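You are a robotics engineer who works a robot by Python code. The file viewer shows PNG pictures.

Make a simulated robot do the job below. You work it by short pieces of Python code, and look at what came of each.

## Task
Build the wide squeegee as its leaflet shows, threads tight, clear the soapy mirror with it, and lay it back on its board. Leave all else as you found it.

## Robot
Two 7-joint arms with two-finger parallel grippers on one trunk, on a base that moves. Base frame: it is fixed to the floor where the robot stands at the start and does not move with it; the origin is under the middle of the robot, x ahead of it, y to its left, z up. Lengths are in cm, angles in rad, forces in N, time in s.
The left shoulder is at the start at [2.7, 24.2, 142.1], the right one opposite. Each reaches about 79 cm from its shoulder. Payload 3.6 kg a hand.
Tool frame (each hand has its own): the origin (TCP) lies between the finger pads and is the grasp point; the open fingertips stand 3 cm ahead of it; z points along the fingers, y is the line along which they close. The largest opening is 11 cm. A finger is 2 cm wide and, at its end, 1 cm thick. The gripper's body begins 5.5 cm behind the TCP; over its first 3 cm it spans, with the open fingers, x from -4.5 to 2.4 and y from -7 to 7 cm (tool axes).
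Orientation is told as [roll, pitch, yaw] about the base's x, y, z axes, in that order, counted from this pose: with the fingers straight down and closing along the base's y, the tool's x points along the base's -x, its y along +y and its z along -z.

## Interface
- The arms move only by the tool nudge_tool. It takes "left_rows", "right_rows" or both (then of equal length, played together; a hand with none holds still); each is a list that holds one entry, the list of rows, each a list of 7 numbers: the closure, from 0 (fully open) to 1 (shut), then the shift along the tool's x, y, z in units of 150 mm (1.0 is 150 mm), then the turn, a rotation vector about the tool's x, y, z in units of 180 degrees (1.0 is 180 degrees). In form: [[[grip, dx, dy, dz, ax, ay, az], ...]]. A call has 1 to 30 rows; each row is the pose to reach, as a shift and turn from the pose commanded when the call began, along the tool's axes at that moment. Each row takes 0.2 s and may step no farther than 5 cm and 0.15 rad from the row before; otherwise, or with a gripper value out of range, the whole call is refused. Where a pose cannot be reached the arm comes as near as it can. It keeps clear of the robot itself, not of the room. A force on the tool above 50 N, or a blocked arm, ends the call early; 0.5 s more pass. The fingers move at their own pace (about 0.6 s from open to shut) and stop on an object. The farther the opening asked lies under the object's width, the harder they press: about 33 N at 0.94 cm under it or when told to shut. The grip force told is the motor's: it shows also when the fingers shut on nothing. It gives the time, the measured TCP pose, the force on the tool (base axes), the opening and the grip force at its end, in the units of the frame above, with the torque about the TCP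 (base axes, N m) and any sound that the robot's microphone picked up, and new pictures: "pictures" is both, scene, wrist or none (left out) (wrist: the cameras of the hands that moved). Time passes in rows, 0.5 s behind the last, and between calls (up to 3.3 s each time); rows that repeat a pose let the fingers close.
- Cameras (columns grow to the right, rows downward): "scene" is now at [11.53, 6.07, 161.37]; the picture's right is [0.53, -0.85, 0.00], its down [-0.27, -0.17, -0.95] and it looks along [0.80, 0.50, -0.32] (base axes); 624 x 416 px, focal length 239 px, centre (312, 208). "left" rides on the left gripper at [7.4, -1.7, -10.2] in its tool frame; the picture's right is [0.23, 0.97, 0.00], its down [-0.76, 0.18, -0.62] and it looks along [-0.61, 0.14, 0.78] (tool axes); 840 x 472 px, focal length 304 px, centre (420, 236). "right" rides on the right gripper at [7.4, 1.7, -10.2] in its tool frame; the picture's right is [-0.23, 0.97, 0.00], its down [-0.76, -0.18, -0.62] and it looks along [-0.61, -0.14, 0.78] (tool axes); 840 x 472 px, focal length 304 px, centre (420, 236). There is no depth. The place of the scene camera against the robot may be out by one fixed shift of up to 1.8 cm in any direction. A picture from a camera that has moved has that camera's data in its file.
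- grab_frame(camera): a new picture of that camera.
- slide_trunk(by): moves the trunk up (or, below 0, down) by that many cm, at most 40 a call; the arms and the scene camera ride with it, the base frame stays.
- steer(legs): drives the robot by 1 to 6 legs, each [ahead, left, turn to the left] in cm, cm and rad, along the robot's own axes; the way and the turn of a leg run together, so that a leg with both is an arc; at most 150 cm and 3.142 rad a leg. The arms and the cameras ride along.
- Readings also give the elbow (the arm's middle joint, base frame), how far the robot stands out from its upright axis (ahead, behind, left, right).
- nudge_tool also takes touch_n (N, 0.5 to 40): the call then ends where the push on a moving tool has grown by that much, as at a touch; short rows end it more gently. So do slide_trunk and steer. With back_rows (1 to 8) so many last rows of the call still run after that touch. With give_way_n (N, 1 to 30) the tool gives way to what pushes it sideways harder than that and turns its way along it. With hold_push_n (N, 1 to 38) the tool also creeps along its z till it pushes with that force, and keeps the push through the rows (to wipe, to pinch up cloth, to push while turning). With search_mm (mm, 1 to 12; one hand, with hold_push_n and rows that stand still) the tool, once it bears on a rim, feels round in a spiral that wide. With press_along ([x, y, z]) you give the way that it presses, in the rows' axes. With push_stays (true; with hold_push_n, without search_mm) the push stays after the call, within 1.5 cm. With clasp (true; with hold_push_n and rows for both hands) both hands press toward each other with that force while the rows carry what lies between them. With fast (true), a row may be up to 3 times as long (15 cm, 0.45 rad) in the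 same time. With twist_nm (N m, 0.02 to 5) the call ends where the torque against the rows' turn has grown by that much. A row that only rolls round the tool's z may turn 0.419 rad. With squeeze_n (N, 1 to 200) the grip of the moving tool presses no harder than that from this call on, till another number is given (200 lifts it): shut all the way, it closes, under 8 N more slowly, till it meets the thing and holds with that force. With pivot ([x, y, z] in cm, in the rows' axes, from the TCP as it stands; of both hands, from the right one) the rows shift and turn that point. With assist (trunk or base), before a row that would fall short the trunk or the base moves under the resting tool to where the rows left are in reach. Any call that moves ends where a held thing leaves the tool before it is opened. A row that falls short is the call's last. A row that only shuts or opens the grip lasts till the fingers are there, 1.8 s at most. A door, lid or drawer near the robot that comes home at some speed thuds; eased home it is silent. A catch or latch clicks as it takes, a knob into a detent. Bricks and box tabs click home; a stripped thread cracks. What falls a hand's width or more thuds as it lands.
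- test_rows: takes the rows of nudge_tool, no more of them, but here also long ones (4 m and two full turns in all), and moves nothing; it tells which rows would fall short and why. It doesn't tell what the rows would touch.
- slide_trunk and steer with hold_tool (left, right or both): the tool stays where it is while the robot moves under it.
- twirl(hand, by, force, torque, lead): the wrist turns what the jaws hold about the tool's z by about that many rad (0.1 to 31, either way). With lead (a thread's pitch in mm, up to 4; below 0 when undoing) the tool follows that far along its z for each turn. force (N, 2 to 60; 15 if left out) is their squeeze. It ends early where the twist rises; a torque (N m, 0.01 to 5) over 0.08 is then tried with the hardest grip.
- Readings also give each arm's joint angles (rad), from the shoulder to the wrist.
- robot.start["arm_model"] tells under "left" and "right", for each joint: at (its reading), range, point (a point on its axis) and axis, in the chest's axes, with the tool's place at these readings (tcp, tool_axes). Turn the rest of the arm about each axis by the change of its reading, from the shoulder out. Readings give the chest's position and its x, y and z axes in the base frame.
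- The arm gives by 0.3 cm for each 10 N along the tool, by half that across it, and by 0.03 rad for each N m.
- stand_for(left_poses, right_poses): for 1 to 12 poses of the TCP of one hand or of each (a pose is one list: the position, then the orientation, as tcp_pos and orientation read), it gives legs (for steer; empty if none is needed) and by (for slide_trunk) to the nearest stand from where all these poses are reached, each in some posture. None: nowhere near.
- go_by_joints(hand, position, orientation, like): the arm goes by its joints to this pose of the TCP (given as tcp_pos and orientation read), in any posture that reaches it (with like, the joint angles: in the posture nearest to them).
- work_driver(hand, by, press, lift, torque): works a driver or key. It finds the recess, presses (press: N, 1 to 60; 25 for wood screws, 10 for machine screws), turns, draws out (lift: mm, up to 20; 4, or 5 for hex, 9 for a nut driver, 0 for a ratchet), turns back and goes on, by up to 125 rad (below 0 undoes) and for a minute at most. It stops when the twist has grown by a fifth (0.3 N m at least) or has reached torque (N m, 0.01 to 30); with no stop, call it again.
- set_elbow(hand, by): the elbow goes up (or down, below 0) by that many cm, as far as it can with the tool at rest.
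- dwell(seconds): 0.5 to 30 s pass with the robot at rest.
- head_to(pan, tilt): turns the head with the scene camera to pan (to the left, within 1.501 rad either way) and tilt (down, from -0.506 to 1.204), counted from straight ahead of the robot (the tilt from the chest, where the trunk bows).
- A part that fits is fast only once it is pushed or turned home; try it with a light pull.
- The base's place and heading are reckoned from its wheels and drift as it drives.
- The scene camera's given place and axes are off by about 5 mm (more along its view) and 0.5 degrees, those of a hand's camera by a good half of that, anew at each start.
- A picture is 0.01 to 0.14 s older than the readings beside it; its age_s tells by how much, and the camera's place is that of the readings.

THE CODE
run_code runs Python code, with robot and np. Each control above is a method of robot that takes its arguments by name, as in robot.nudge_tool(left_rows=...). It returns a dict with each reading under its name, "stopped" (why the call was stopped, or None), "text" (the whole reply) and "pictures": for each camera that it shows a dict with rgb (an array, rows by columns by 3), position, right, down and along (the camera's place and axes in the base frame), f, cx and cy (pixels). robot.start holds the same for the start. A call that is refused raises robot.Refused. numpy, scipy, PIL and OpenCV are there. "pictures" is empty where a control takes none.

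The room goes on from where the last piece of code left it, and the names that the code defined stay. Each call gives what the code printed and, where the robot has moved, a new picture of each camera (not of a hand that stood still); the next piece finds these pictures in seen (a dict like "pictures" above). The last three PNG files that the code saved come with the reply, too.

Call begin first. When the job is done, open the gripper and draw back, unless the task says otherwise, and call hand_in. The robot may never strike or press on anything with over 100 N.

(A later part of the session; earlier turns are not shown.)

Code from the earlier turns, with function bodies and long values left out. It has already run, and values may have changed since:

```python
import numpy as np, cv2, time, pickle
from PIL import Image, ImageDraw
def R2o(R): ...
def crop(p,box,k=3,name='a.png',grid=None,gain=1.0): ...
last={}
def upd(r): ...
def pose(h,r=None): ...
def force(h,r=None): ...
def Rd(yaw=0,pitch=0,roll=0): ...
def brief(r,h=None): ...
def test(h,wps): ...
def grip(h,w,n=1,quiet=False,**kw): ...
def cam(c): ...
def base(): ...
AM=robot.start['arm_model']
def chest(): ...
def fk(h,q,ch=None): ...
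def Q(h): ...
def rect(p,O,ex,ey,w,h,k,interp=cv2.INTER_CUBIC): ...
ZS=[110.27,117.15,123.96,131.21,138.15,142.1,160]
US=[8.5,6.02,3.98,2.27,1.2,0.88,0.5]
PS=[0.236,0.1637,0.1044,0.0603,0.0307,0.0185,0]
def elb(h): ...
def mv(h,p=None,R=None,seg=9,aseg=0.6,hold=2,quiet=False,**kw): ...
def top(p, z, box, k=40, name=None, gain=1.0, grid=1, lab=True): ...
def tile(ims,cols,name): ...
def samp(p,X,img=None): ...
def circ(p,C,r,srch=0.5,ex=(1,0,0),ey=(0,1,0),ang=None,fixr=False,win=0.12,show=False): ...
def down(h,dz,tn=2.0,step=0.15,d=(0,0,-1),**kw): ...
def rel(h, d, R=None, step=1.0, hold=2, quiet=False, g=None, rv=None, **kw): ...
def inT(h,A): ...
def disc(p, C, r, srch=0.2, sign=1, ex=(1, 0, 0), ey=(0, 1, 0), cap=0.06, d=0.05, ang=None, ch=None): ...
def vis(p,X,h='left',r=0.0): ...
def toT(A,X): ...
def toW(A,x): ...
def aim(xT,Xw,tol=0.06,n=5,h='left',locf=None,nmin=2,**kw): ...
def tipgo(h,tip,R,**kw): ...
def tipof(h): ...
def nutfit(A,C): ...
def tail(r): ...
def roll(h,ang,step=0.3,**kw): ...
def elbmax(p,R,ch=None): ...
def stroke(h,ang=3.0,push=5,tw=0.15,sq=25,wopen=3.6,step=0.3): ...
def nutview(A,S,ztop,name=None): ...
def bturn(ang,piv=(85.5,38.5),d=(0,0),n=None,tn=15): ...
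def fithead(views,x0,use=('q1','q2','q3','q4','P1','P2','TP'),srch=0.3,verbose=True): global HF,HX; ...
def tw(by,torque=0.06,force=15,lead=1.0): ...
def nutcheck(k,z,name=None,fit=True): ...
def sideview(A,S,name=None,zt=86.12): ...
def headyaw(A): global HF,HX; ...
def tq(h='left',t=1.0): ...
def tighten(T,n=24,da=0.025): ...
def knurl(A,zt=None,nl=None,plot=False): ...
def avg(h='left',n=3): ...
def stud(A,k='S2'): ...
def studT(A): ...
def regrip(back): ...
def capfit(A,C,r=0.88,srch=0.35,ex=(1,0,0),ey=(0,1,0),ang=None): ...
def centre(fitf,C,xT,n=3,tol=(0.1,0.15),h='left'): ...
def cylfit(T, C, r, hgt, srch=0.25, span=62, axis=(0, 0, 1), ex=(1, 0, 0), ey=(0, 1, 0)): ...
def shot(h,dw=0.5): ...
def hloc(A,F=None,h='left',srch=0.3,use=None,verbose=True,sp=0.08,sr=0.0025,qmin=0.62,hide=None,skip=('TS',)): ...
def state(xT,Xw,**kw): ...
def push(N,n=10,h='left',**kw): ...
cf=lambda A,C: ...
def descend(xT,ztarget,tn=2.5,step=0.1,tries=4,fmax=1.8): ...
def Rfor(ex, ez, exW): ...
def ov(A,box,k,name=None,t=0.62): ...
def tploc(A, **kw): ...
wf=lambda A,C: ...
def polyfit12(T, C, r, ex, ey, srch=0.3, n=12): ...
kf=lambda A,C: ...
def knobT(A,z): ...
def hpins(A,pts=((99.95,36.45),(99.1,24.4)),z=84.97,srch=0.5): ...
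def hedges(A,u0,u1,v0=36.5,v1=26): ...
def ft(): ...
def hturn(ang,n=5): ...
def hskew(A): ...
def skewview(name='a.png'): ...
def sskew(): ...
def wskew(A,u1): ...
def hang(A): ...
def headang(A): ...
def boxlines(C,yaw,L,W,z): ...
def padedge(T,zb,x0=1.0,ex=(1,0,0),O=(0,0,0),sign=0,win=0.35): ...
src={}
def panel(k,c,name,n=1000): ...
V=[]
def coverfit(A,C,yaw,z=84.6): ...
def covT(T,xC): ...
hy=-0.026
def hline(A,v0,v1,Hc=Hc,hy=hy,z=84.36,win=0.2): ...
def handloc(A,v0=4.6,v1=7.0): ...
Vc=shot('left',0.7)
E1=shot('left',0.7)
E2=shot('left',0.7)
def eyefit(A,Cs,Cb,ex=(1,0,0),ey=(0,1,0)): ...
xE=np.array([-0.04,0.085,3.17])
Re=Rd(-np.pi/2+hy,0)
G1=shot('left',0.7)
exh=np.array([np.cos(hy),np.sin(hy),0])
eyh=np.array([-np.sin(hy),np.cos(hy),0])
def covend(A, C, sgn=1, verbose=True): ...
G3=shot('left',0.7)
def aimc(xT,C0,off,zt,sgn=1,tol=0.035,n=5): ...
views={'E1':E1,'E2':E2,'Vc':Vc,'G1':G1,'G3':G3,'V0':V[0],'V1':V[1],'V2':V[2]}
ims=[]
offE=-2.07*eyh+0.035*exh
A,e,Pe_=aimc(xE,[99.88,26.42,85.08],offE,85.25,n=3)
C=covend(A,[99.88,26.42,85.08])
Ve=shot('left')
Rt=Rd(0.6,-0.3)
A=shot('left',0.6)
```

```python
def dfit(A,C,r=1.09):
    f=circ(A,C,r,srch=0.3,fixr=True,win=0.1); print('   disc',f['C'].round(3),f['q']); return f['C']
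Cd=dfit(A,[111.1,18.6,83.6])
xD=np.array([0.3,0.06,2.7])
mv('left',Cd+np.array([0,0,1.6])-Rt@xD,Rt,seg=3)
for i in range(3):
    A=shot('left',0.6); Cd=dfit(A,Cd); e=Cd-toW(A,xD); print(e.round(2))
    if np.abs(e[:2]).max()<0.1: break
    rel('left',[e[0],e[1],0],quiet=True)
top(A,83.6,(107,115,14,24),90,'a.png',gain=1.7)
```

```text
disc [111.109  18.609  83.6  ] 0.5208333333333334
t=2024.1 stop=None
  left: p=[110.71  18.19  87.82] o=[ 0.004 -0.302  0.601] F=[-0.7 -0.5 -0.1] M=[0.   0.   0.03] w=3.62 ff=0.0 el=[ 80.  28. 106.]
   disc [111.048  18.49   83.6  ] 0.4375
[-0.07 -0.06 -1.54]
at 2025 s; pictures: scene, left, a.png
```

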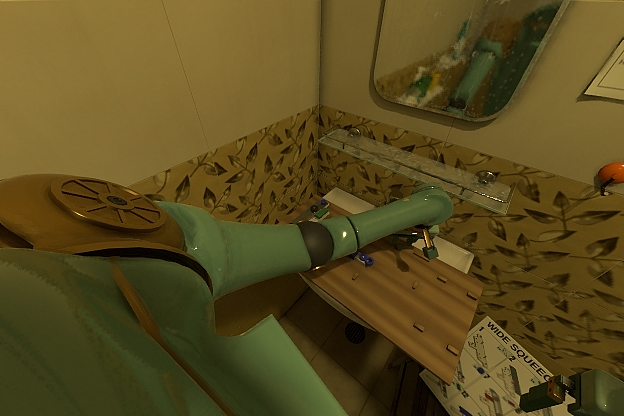

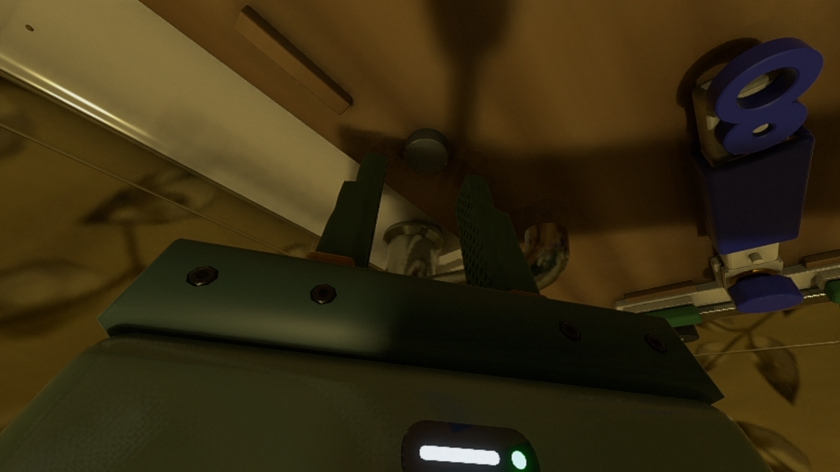

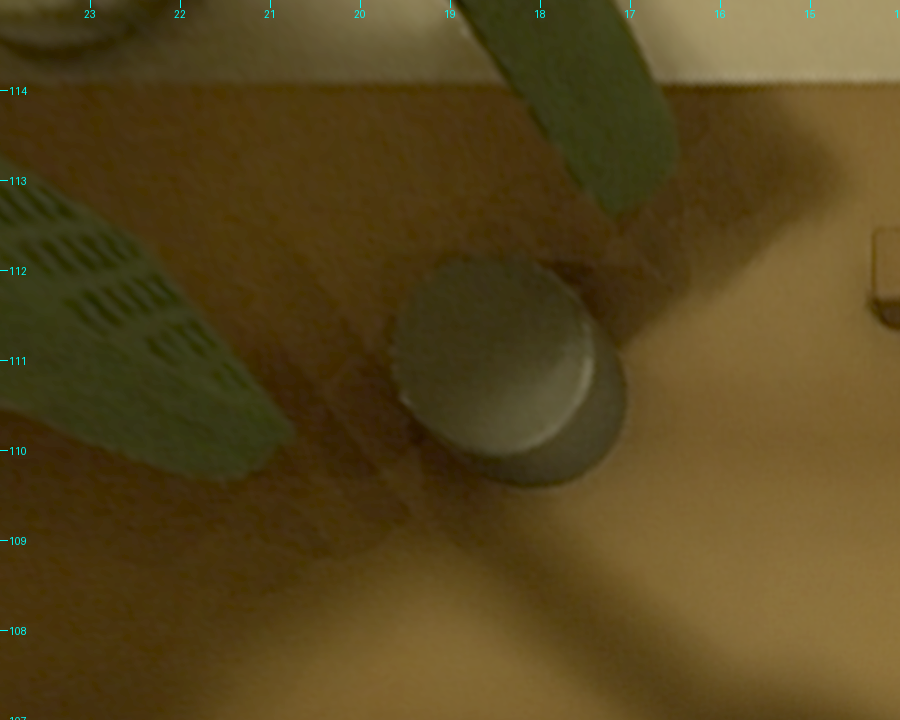

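```python
rel('left',[-0.07,-0.04,0],quiet=True)
r=down('left',1.3,tn=3,step=0.25)
if not r['stopped']: r=down('left',0.8,tn=2.5,step=0.1)
upd(robot.dwell(seconds=0.8)); print(np.round(last['left_mean force'],1),pose('left')[0])
if pose('left')[0][2]>86.25: r=down('left',0.4,tn=2.5,step=0.1)
rel('left',[0,0,0.06],quiet=True)
grip('left',0,n=8,squeeze_n=12)
Ad=shot('left'); print(Ad['tp'],R2o(Ad['tR']))
if 1.9<last['left_gripper_width']<2.4: rel('left',[0,0,2.5],quiet=True)
A=shot('left'); tile([crop(a,(360,120,490,230),6,None,gain=1.9) for a in(Ad,A)],2,'a.png')
```

```text
t=2026.9 stop=None
  left: p=[110.73  18.41  86.56] o=[ 0.003 -0.302  0.601] F=[ 0.9 -0.1  0.3] M=[-0.01 -0.02 -0.02] w=3.62 ff=0.1 el=[ 80.  28. 106.]
t=2028.7 stop=stopped in row 7 (left hand): the force on the tool changed by as much as was asked; the commanded pose now lies on the row's line, as far along as the tool got
  left: p=[110.78  18.38  86.06] o=[ 0.003 -0.302  0.601] F=[-0.6 -0.3  2.9] M=[-0.04  0.01 -0.02] w=3.63 ff=0.0 el=[ 80.  28. 106.]
[-0.4  0.5  1.6] [110.776  18.383  86.06 ]
t=2033.2 stop=None
  left: p=[110.73  18.27  86.15] o=[-0.004 -0.299  0.602] F=[-0.7 -0.1 -1.2] M=[-0.03  0.01 -0.02] w=2.11 ff=10.0 el=[ 80.  28. 106.]
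[110.704  18.253  86.104] [-0.004 -0.3    0.601]
at 2035 s; pictures: scene, left, a.png
```

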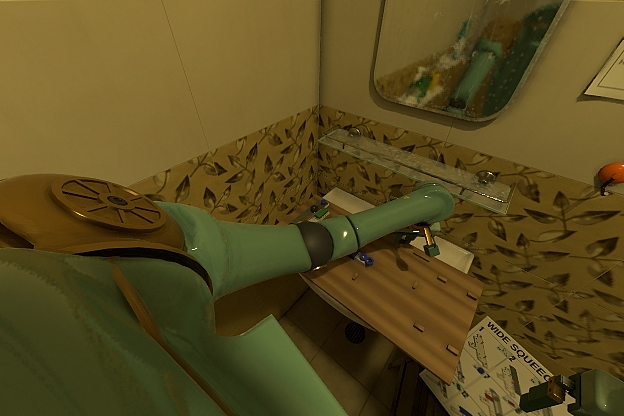

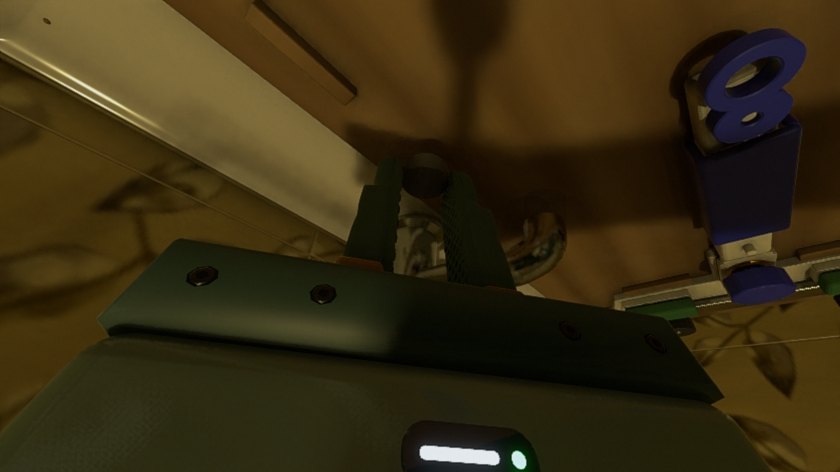

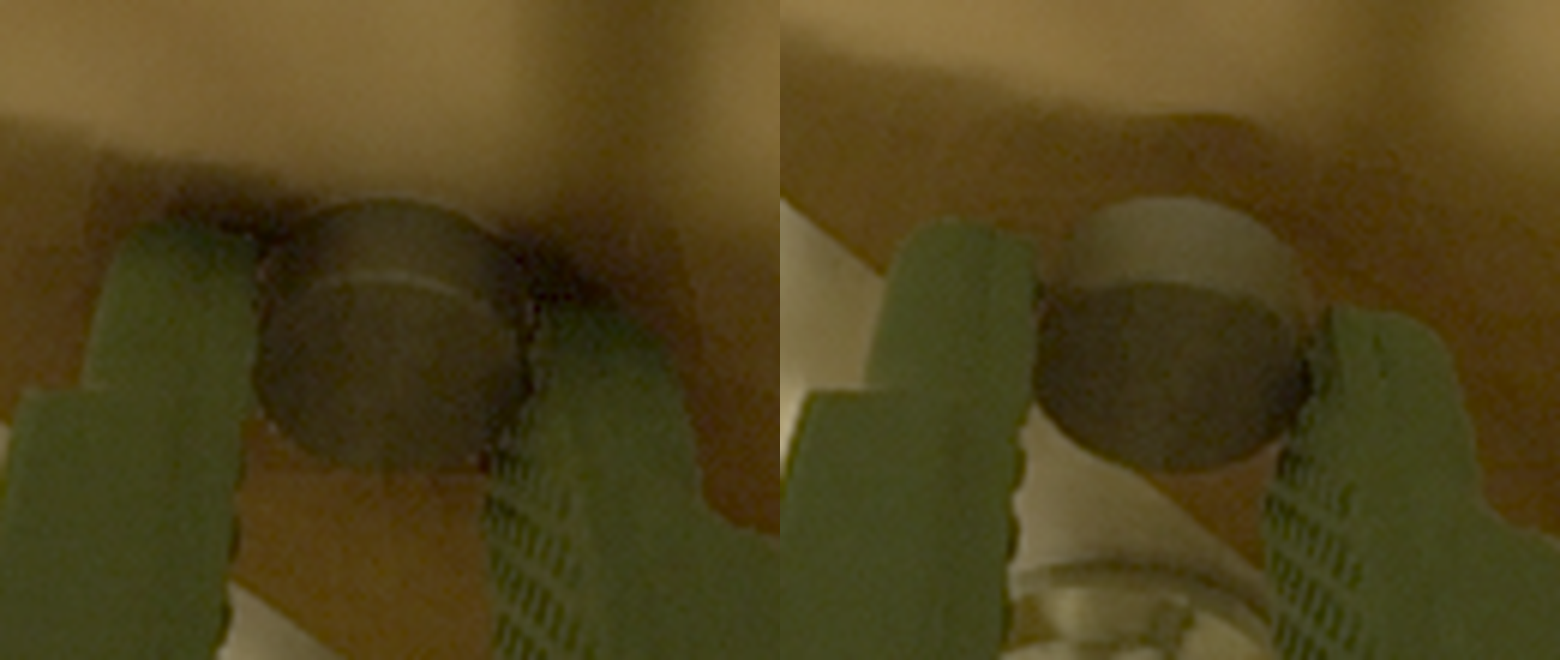

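```python
od=R2o(Ad['tR'])
mv('left',[103,15.5,91.5],None,quiet=True)
Rs=Rd(-np.pi/2,od[1],od[0])
mv('left',[96,24,92],Rd(-0.5,od[1],od[0]),quiet=True,aseg=0.5)
mv('left',[92.5,31.5,90.5],Rs,quiet=True,aseg=0.5); print(elb('left').round(1))
mv('left',[92.5,31.5,86.8],Rs,quiet=True)
r=down('left',1.0,tn=2.5,step=0.1)
if pose('left')[0][2]>86.25: r=down('left',0.4,tn=2.5,step=0.1)
A=shot('left'); Cd=toW(A,[0.3,0.06,2.7]); Cd[2]=83.6; Cd=dfit(A,Cd)
grip('left',3.7,squeeze_n=200,quiet=True)
rel('left',[0,0,1.3],quiet=True)
mv('left',[Cd[0]-0.06,Cd[1],87.5],Rd(-np.pi/2+hy,0),quiet=True)
A=shot('left',0.6); Cd=dfit(A,Cd); print(toT(A,Cd)); top(A,83.6,(89,96,27,35),100,'a.png',gain=1.7)
```

```text
[ 66.2  49.  106.2]
t=2047.2 stop=stopped in row 10 (left hand): the force on the tool changed by as much as was asked; the commanded pose now lies on the row's line, as far along as the tool got
  left: p=[92.61 31.53 86.05] o=[-0.007 -0.295 -1.577] F=[ 0.2 -0.6  1.3] M=[-0.02 -0.   -0.01] w=2.11 ff=10.0 el=[ 65.  47. 104.]
   disc [92.444 31.004 83.6  ] 0.4166666666666667
   disc [92.478 31.07  83.6  ] 0.6875
[0.041 0.107 3.927]
at 2051 s; pictures: scene, left, a.png
```

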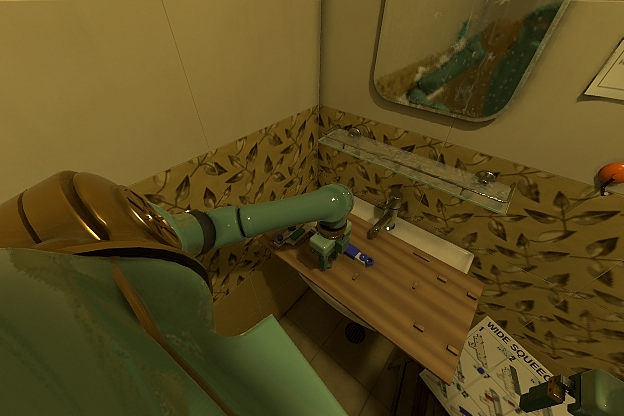

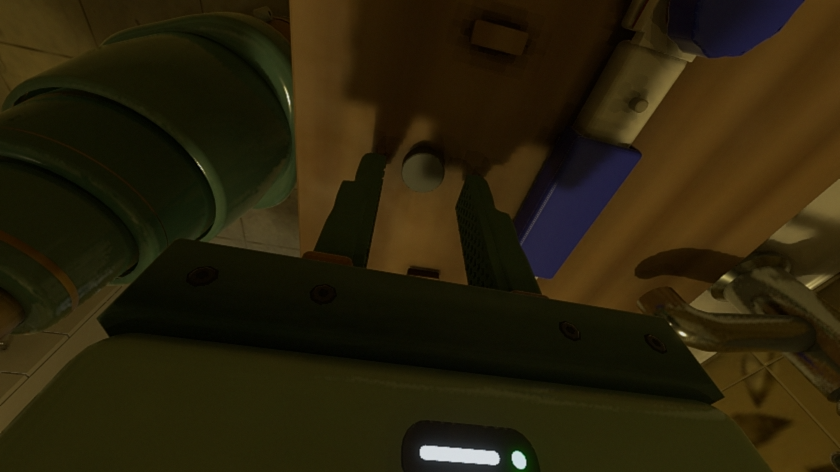

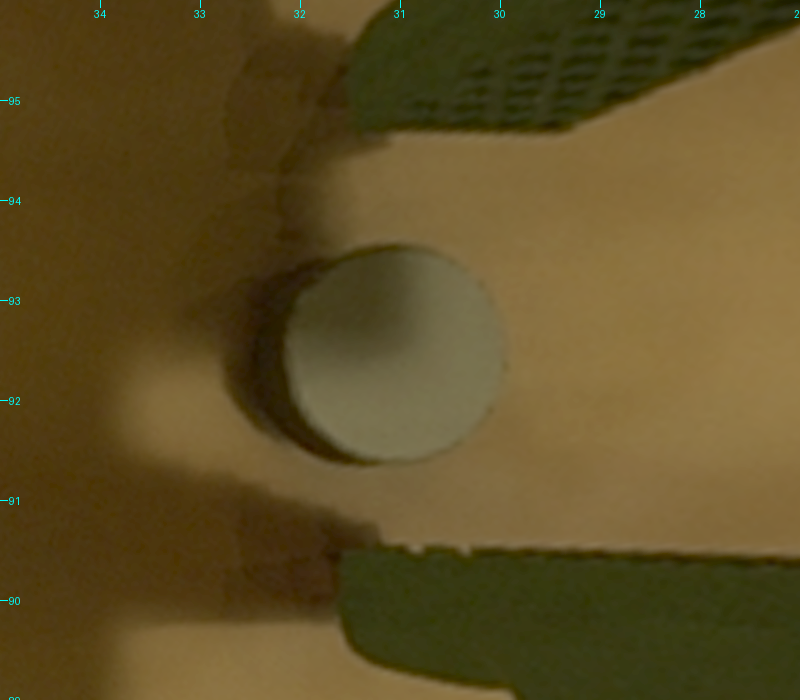

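```python
r=down('left',1.3,tn=3,step=0.25)
if not r['stopped']: r=down('left',0.6,tn=2.5,step=0.1)
if pose('left')[0][2]>86.05: r=down('left',0.3,tn=2.5,step=0.1)
rel('left',[0,0,0.18],quiet=True)
grip('left',0,n=8,squeeze_n=12)
Ad2=shot('left'); zb3=Ad2['tp'][2]-82.9; print(Ad2['tp'],zb3)
rel('left',[0,0,4.2],quiet=True)
A=shot('left'); T=inT('left',A)
Cx=cylfit(T,[0,0.08,zb3-0.7],1.09,0.7); print(Cx)
Cx2=cylfit(inT('left',Ad2),[0,0.08,zb3-0.7],1.09,0.7); print(Cx2)
im=Image.fromarray(np.clip(255*(rect(T,(2.5,-2.5,Cx[2]),(0,1,0),(-1,0,0),5,5,160)/255.)**0.5,0,255).astype(np.uint8)); d=ImageDraw.Draw(im)
X,Y=(Cx[1]+2.5)*160,(2.5-Cx[0])*160
for a in np.linspace(0,2*np.pi,24): d.ellipse([X+174*np.cos(a)-1.5,Y+174*np.sin(a)-1.5,X+174*np.cos(a)+1.5,Y+174*np.sin(a)+1.5],fill=(255,0,0))
im.save('a.png')
```

```text
t=2052.6 stop=None
  left: p=[92.4  30.96 86.08] o=[-0.002 -0.002 -1.591] F=[ 0.1  0.1 -0.1] M=[ 0.02 -0.02  0.  ] w=3.74 ff=0.1 el=[ 68.  47. 105.]
t=2054.2 stop=stopped in row 5 (left hand): the force on the tool changed by as much as was asked; the commanded pose now lies on the row's line, as far along as the tool got
  left: p=[92.47 31.09 86.03] o=[-0.001 -0.002 -1.591] F=[-0.9 -0.9  0.2] M=[-0.01  0.   -0.01] w=3.73 ff=0.0 el=[ 68.  47. 105.]
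t=2057.9 stop=None
  left: p=[92.27 30.98 86.03] o=[-0.002 -0.001 -1.59 ] F=[-1.   1.2  1.8] M=[ 0.03 -0.03  0.03] w=2.17 ff=10.1 el=[ 68.  47. 105.]
[92.326 30.929 86.08 ] 3.1795596184236814
[0.04  0.085 2.48 ]
[0.035 0.125 2.48 ]
at 2061 s; pictures: scene, left, a.png
```

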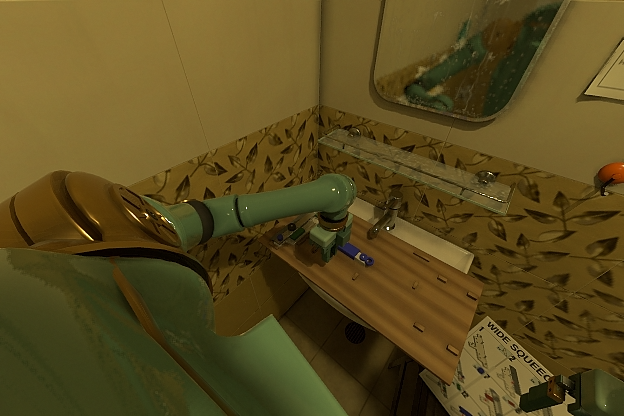

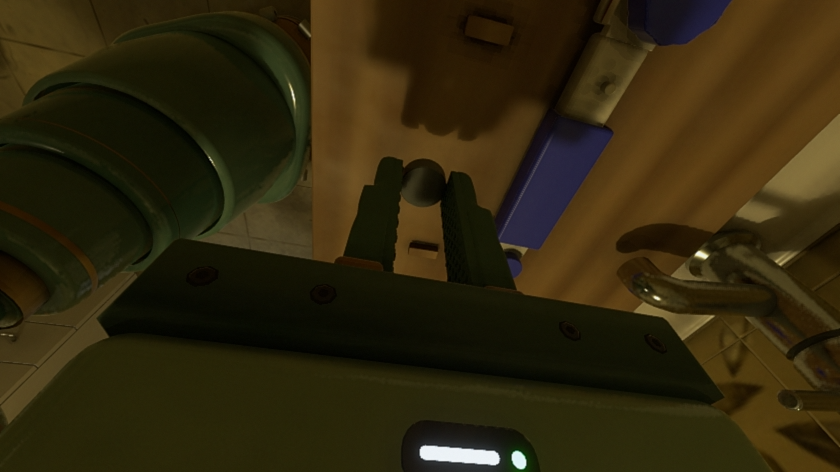

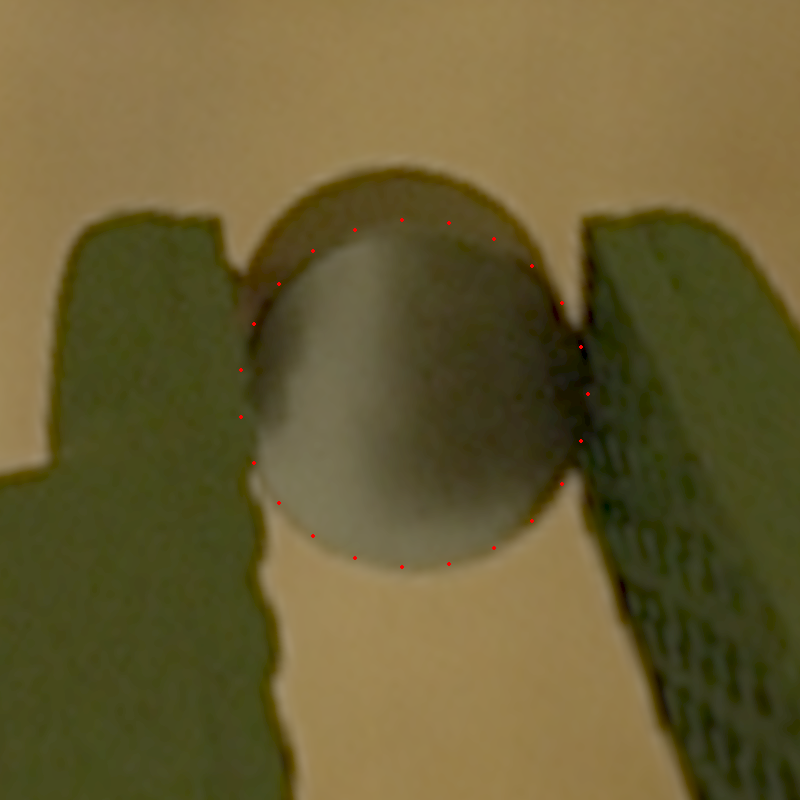

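```python
xD=np.array([0.04,0.09,3.18])
Pi=np.array([100.2,36.43,84.97])
mv('left',[100.1,34.5,90.4],Re,quiet=True)
mv('left',Pi+np.array([-0.05,-1.9,0.55])-Re@xD,Re,quiet=True)
I1=shot('left',0.8)
f=disc(I1,Pi,0.235,0.3,cap=0.02,d=0.06); print(f['C'],f['q'])
kb=polyfit12(I1,[100.29,40.05,86.4],1.55,(1,0,0),(0,1,0)); print(kb)
im=top(I1,84.97,(97.5,103,33.5,42.5),140,None,gain=1.7); d=ImageDraw.Draw(im); X,Y=(42.5-f['C'][1])*140,(103-f['C'][0])*140; d.ellipse([X-33,Y-33,X+33,Y+33],outline=(255,0,0)); im.save('a.png')
```

```text
[100.12  36.39  84.97] 0.9999996871755151
(np.float32(0.33173856), array([100.282,  40.006,  86.4  ]), np.float64(0.13))
at 2064 s; pictures: scene, left, a.png
```

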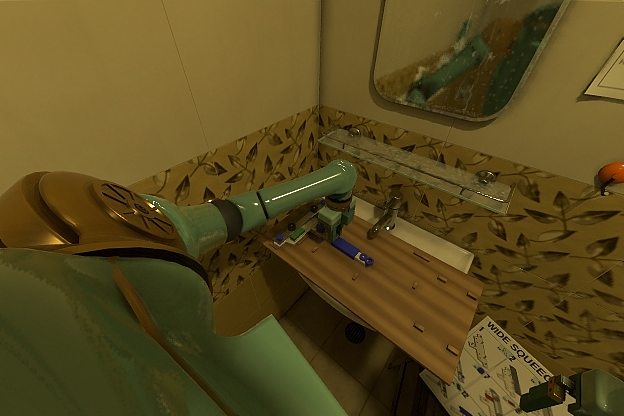

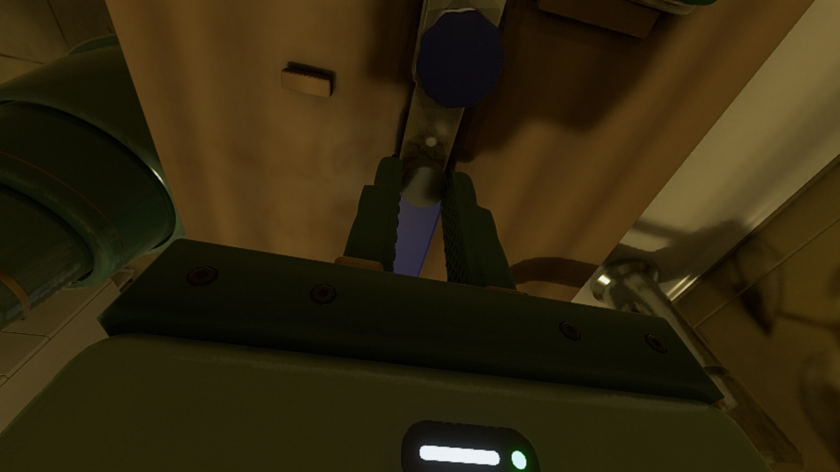

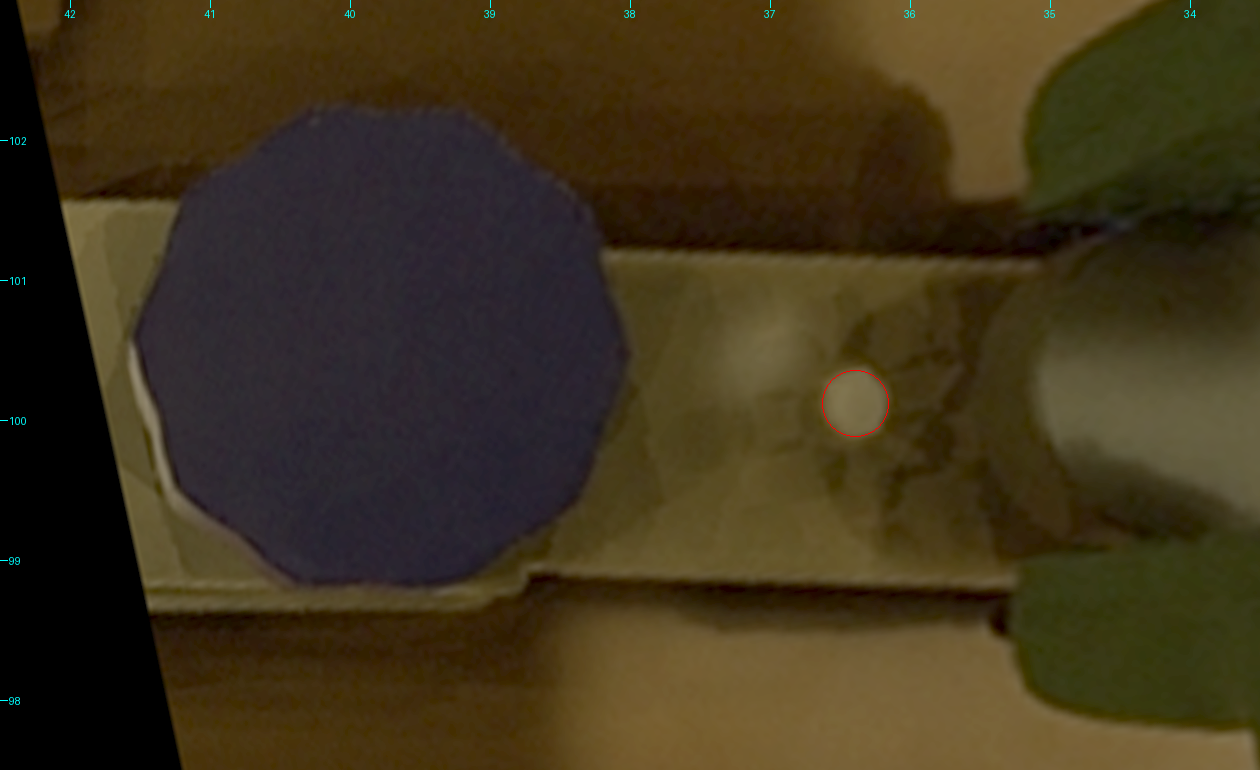

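```python
def knobfit(A,C,ph=0.13,r=1.55,n=12):
    C=np.array(C,float); a=np.linspace(np.pi*0.92,2.08*np.pi,70); D=np.c_[np.cos(a),np.sin(a),0*a]
    rr=(r*np.cos(np.pi/n)/np.cos((a-ph)%(2*np.pi/n)-np.pi/n))[:,None]
    for s,st in((0.3,0.02),(0.03,0.005)):
        g=np.arange(-s,s+1e-6,st); G=np.stack(np.meshgrid(g,g,[0],indexing='ij'),-1)[:,:,0]; X=C+G[:,:,None,:]
        df=samp(A,X+D*(rr-0.05))-samp(A,X+D*(rr+0.05)); e=df[...,2]-0.5*(df[...,0]+df[...,1])
        sc=np.tanh(e/0.08).mean(-1); i,j=np.unravel_index(sc.argmax(),sc.shape); C=C+G[i,j]
    return C,float(sc.max())
K1_,q=knobfit(I1,[100.28,40.0,86.4]); print(K1_,q); offD=f['C']-K1_; print(offD)
def aimk(xT,off,zt,tol=0.035,n=4):
    cum=np.zeros(3); need=[]
    for it in range(n+1):
        A=shot('left',0.6); C,q=knobfit(A,K1_); P=C+off; P[2]=zt
        e=P-toW(A,xT); need.append(cum+e); m=np.mean(need,0)-cum; print('  err',e.round(3),'mean',m.round(3),round(q,2),R2o(A['tR']))
        if np.abs(e[:2]).max()<tol and abs(e[2])<0.15: break
        if it==n or np.abs(e).max()>0.9: break
        if np.abs(e).max()>0.3: need=[]
        rel('left',m,quiet=True); cum+=m
    return A,e,P
e=f['C']+np.array([0,0,0.3])-toW(I1,xD); rel('left',e,quiet=True)
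A,e,P=aimk(xD,offD,85.25)
if np.abs(e[:2]).max()<0.07: descend(xD,84.35,tn=2.5,tries=3)
A=shot('left',0.6); C,q=knobfit(A,K1_); print('at',(toW(A,xD)-(C+offD)).round(3),toW(A,xD)[2],force('left').round(1))
crop(A,(340,30,520,270),4,'a.png',gain=1.9)
```

```text
[100.295  39.9    86.4  ] 0.8678494691848755
[-0.175 -3.51  -1.43 ]
  err [ 0.089 -0.044  0.056] mean [ 0.089 -0.044  0.056] 0.86 [ 0.006 -0.002 -1.593]
  err [-0.02   0.062  0.02 ] mean [-0.01   0.031  0.01 ] 0.86 [ 0.006 -0.004 -1.594]
  err [-0.06   0.042 -0.075] mean [-0.02   0.014 -0.025] 0.86 [ 0.006 -0.004 -1.594]
  err [-0.052  0.022 -0.07 ] mean [-0.013  0.006 -0.018] 0.86 [ 0.006 -0.004 -1.594]
  err [-0.06   0.042 -0.07 ] mean [-0.012  0.008 -0.014] 0.87 [ 0.006 -0.004 -1.594]
t=2073.1 stop=stopped in row 11 (left hand): the force on the tool changed by as much as was asked; the commanded pose now lies on the row's line, as far along as the tool got heard=snap
  left: p=[100.17  36.42  87.65] o=[ 0.008 -0.004 -1.594] F=[ 0.8 -1.7  2.3] M=[-0.01  0.01 -0.03] w=2.17 ff=10.1 el=[ 72.  45. 106.]
  heard snap
   mean F [ 0.7 -1.5  1.3]
t=2074.4 stop=None
  left: p=[100.17  36.44  87.65] o=[ 0.008 -0.004 -1.594] F=[-0.  -0.3  1.8] M=[-0.03 -0.03 -0.01] w=2.17 ff=9.7 el=[ 72.  45. 106.]
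  part z 84.47
at [ 0.006 -0.039 -0.531] 84.4389628683546 [ 0.5 -0.9  0.9]
at 2075 s; pictures: scene, left, a.png
```

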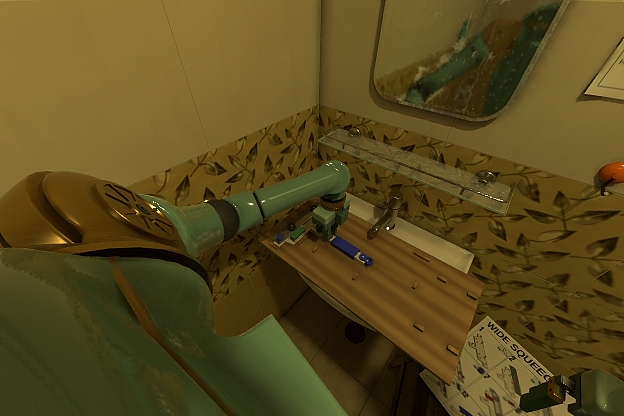

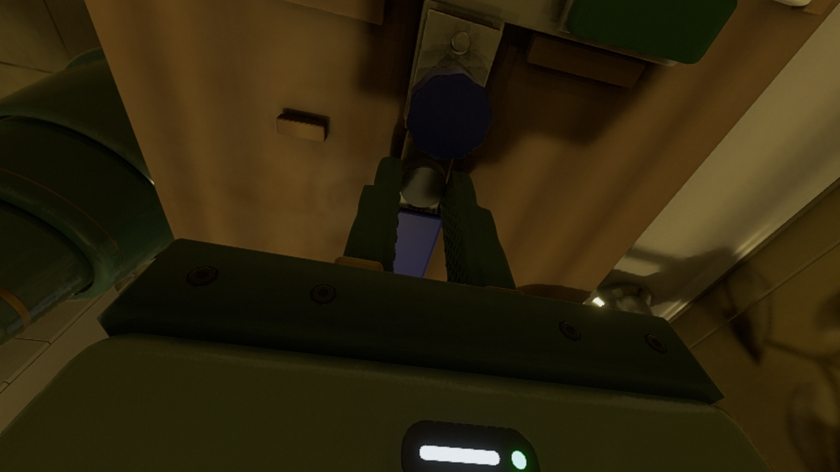

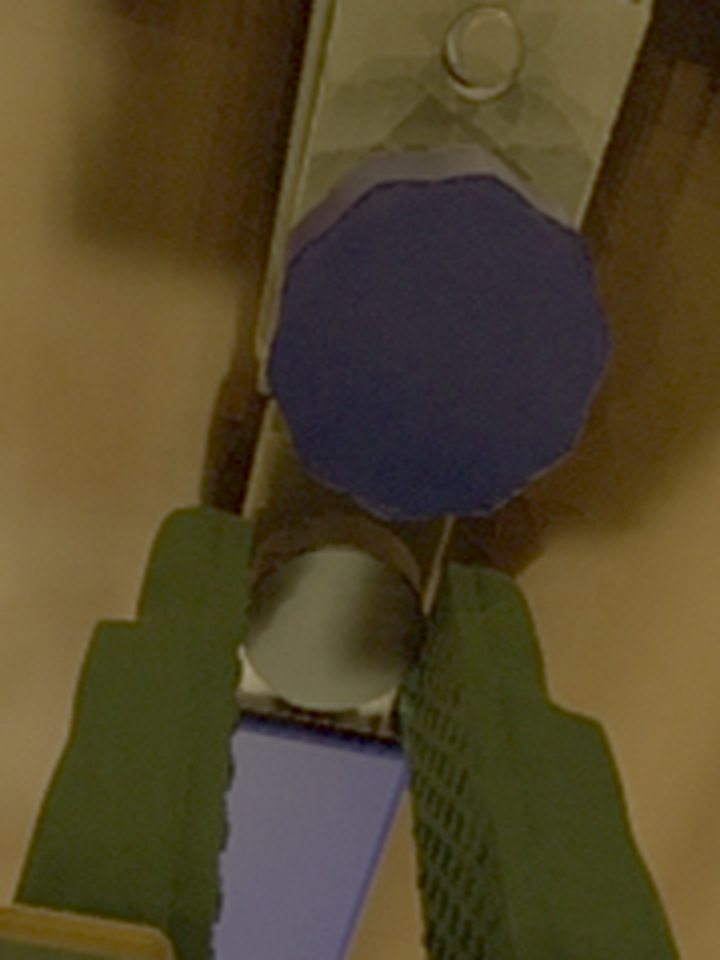

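```python
push(7,6)
rel('left',[0,0,0.2],quiet=True)
grip('left',3.6,squeeze_n=200,quiet=True)
rel('left',[0,0,5.0],quiet=True)
grip('left',11,quiet=True)
mv('left',[99,36,98],Rd(-0.8,0),quiet=True,aseg=0.5)
mv('left',[98,36,99],Rd(0,0.0),quiet=True,aseg=0.5)
F1=shot('left',0.7)
Image.fromarray(np.clip(255*(F1['rgb']/255.)**0.65,0,255).astype(np.uint8)).resize((1680,944),Image.LANCZOS).save('a.png')
r=upd(robot.head_to(pan=0.45,tilt=0.05)); S=cam('scene'); Image.fromarray(S['rgb']).resize((1872,1248),Image.LANCZOS).save('b.png')
print(S['position'],base(),chest()[0],elb('left'))
```

```text
t=2076.6 stop=None
  left: p=[100.23  36.44  87.54] o=[ 0.008 -0.003 -1.592] F=[-1.9 -0.3  6.9] M=[ 0.02  0.03 -0.02] w=2.14 ff=9.6 el=[ 73.  45. 106.]
  right: p=[ 85.09 -16.07  98.04] o=[ 0.     0.002 -0.   ] F=[ 0.3 -0.3  0.2] M=[ 0.01 -0.01  0.  ] w=10.59 ff=0.1 el=[ 70. -41. 115.]
left joints allow a turn about the tool's z of: [2.443, -3.491]
[ 63.811   6.795 149.14 ] [47.94   4.693 -0.15 ] [ 51.158   3.674 126.89 ] [ 73.503  51.154 114.84 ]
at 2088 s; pictures: scene, left, a.png, b.png
```

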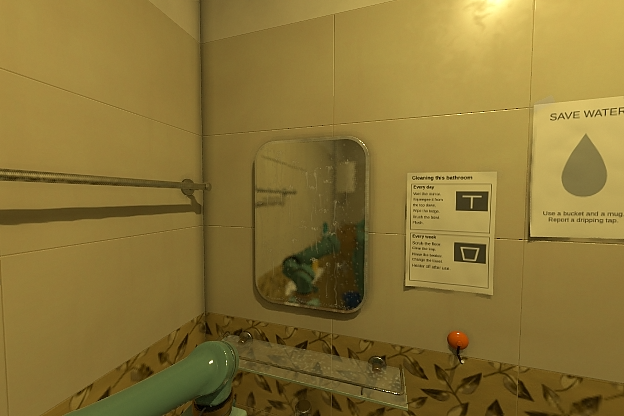

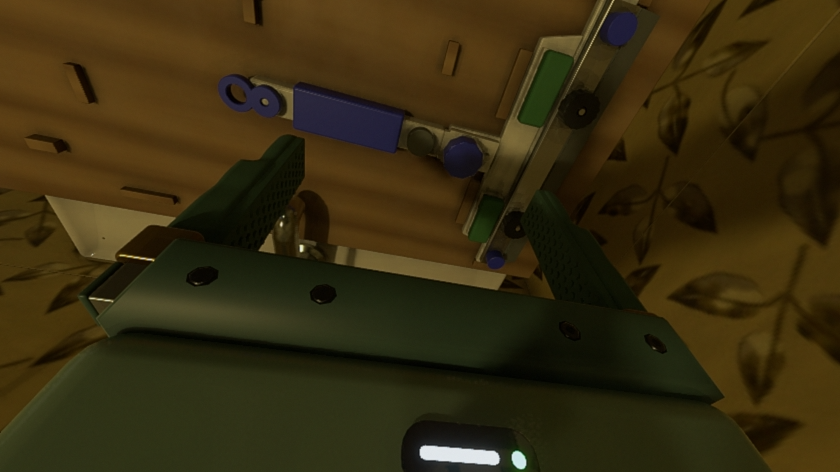

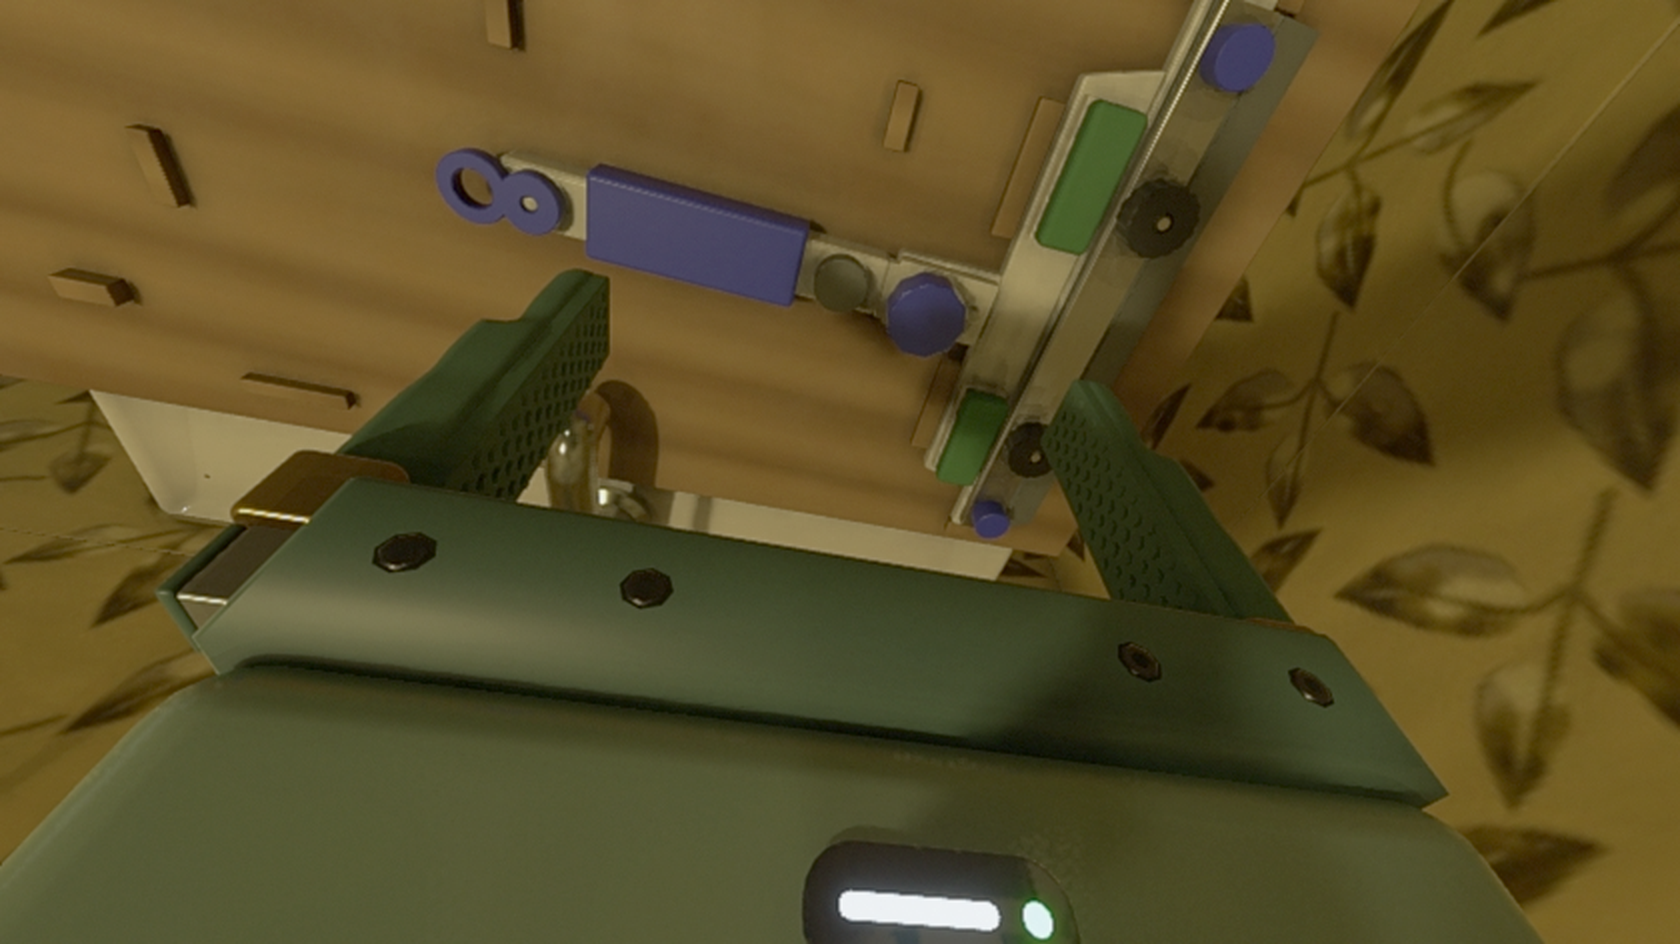

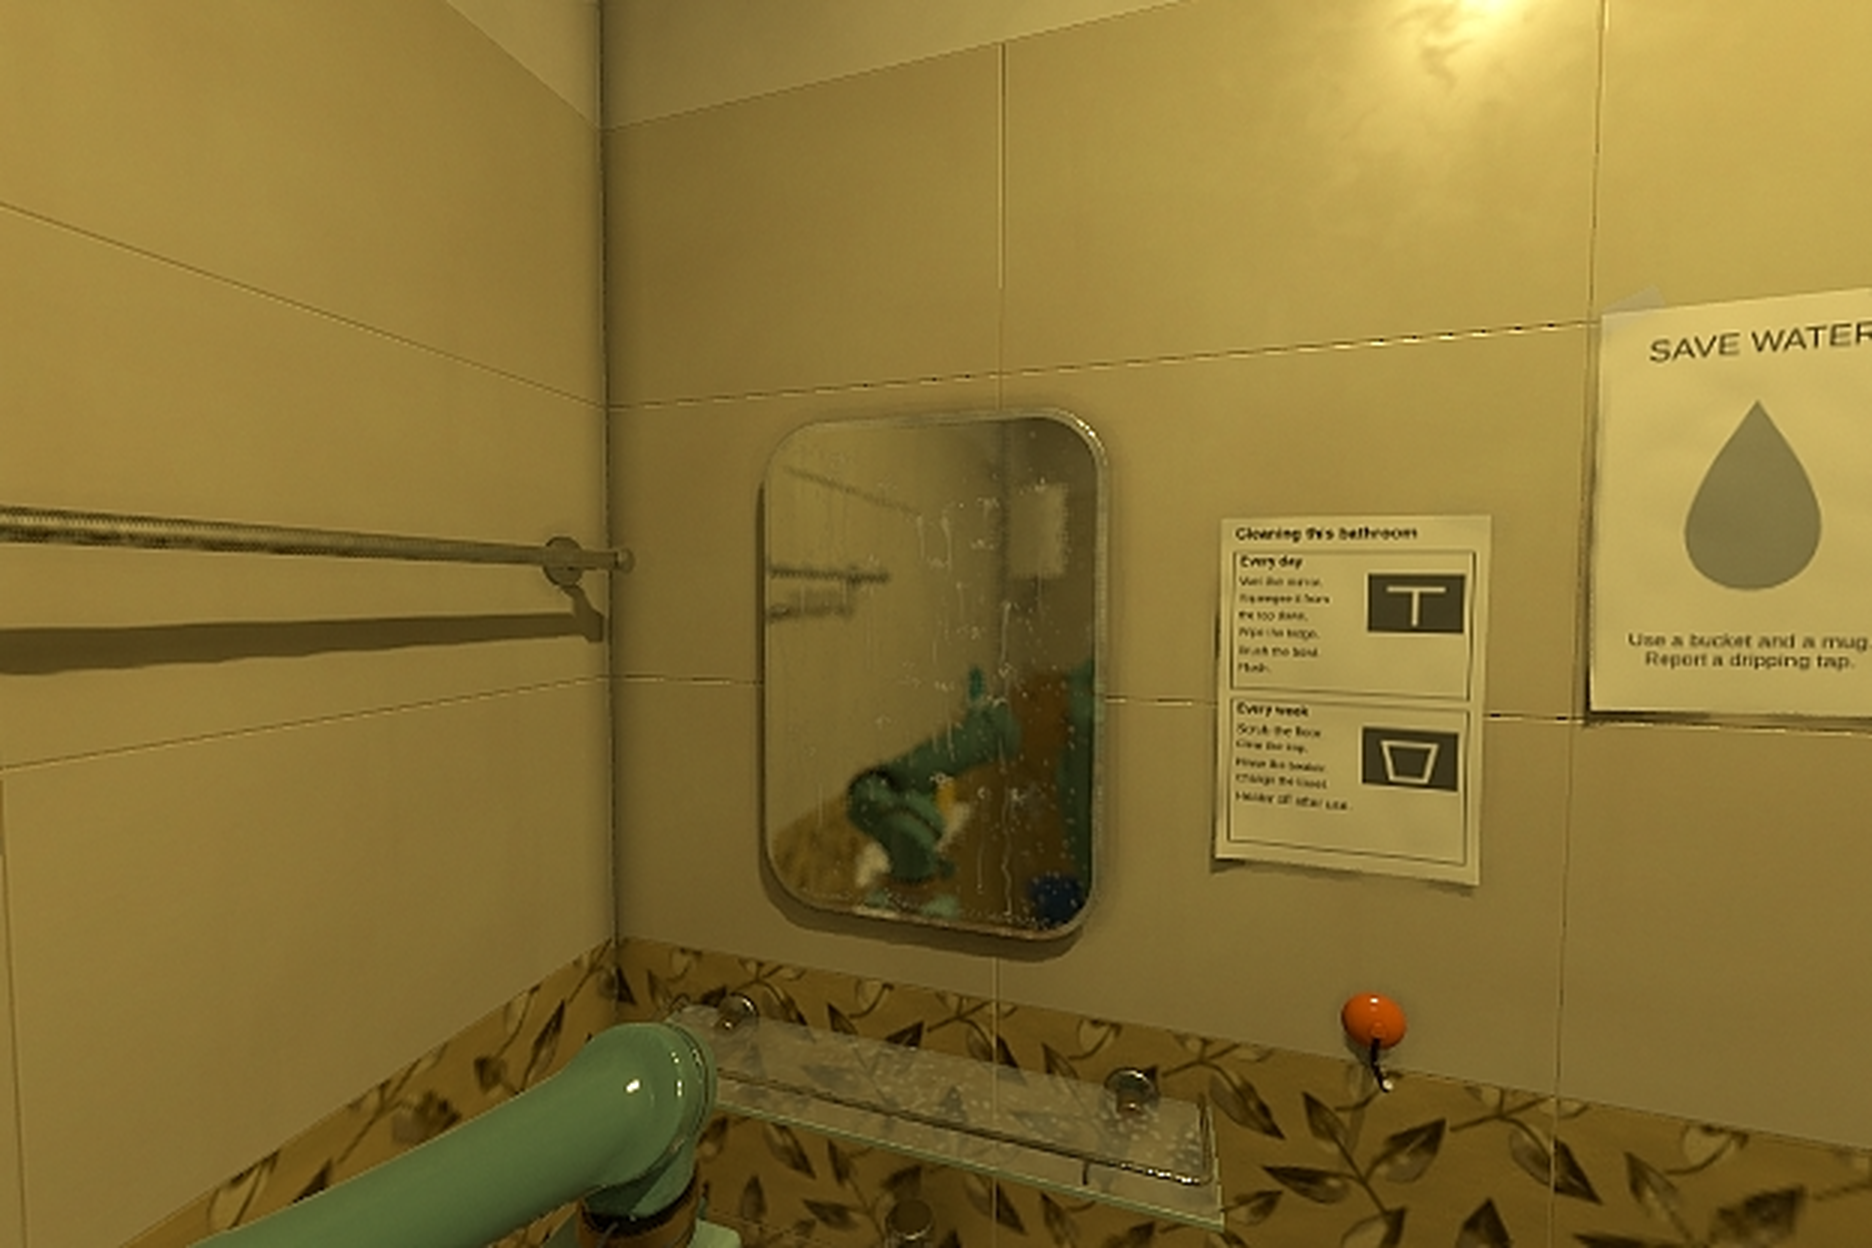

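```python
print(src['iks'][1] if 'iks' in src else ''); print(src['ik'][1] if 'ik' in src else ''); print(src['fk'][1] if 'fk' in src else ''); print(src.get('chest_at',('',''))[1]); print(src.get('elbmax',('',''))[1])
am=robot.start['arm_model']['left']
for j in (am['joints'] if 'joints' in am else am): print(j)
print(Q('left'),Q('right'))
```

```text
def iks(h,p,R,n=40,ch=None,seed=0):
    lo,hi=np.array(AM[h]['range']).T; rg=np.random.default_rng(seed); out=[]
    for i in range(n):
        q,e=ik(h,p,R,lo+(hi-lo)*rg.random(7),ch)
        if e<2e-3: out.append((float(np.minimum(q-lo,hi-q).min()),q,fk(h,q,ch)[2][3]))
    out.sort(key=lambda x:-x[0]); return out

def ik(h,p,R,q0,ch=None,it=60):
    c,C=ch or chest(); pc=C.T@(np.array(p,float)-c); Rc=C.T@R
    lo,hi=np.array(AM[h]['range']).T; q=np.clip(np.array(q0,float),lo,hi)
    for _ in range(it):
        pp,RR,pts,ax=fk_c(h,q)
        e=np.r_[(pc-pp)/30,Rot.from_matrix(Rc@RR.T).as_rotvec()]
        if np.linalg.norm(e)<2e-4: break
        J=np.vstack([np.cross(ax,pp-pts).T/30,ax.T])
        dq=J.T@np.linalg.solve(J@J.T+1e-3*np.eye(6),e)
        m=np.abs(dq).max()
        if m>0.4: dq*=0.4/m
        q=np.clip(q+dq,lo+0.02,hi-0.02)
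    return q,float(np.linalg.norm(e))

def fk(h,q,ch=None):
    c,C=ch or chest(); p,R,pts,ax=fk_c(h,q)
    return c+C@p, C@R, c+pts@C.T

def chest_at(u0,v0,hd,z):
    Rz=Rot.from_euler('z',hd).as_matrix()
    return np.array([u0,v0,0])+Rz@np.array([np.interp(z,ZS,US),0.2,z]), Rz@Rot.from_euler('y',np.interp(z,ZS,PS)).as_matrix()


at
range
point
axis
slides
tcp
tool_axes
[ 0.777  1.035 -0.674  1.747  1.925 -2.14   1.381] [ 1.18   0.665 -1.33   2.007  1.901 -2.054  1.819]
at 2088 s; pictures: none, as the robot has not moved
```

```python
print(np.array(AM['left']['range']).round(2).tolist()); print(np.array(AM['right']['range']).round(2).tolist()); print(ZS,US,PS)
p,Rr_,pts=fk('left',Q('left')); print(pts.round(1))
mv('left',[95,30,101],Rd(0,-0.4),quiet=True)
r=upd(robot.slide_trunk(by=13)); brief(r); print(chest()[0].round(1))
Rv=Rd(0,-1.0)
test('left',[([98,27,130],Rv),([100,27,152],Rv),([104,27,166],Rv)])
```

```text
[[-1.15, 2.97], [-0.4, 2.57], [-2.57, 2.57], [0.03, 2.51], [-2.86, 2.86], [-2.86, 2.86], [-3.0, 3.0]]
[[-1.15, 2.97], [-0.4, 2.57], [-2.57, 2.57], [0.03, 2.51], [-2.86, 2.86], [-2.86, 2.86], [-3.0, 3.0]]
[110.27, 117.15, 123.96, 131.21, 138.15, 142.1, 160] [8.5, 6.02, 3.98, 2.27, 1.2, 0.88, 0.5] [0.236, 0.1637, 0.1044, 0.0603, 0.0307, 0.0185, 0]
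[[ 55.7  20.5 126.8]
 [ 56.8  27.2 126.8]
 [ 61.   34.7 123.1]
 [ 73.5  50.9 114.7]
 [ 82.5  47.5 115.1]
 [ 98.   35.9 118.1]
 [ 98.   35.9 112.6]]
   elbow [ 74.  51. 115.] -> [ 73.  45. 106.] 
t=2092.4 stop=None
  left: p=[ 95.11  29.93 113.73] o=[ 0.007 -0.402 -0.003] F=[-0.4  0.3  0.2] M=[ 0.02 -0.01  0.  ] w=10.93 ff=0.1 el=[ 70.  52. 127.]
  right: p=[ 84.99 -16.02 110.85] o=[-0.002  0.004 -0.   ] F=[-0.2 -0.6  0.4] M=[-0.01  0.    0.05] w=10.59 ff=0.2 el=[ 70. -41. 135.]
[ 49.1   4.1 139.7]
every row is in reach
at 2092 s; pictures: scene, right, left
```

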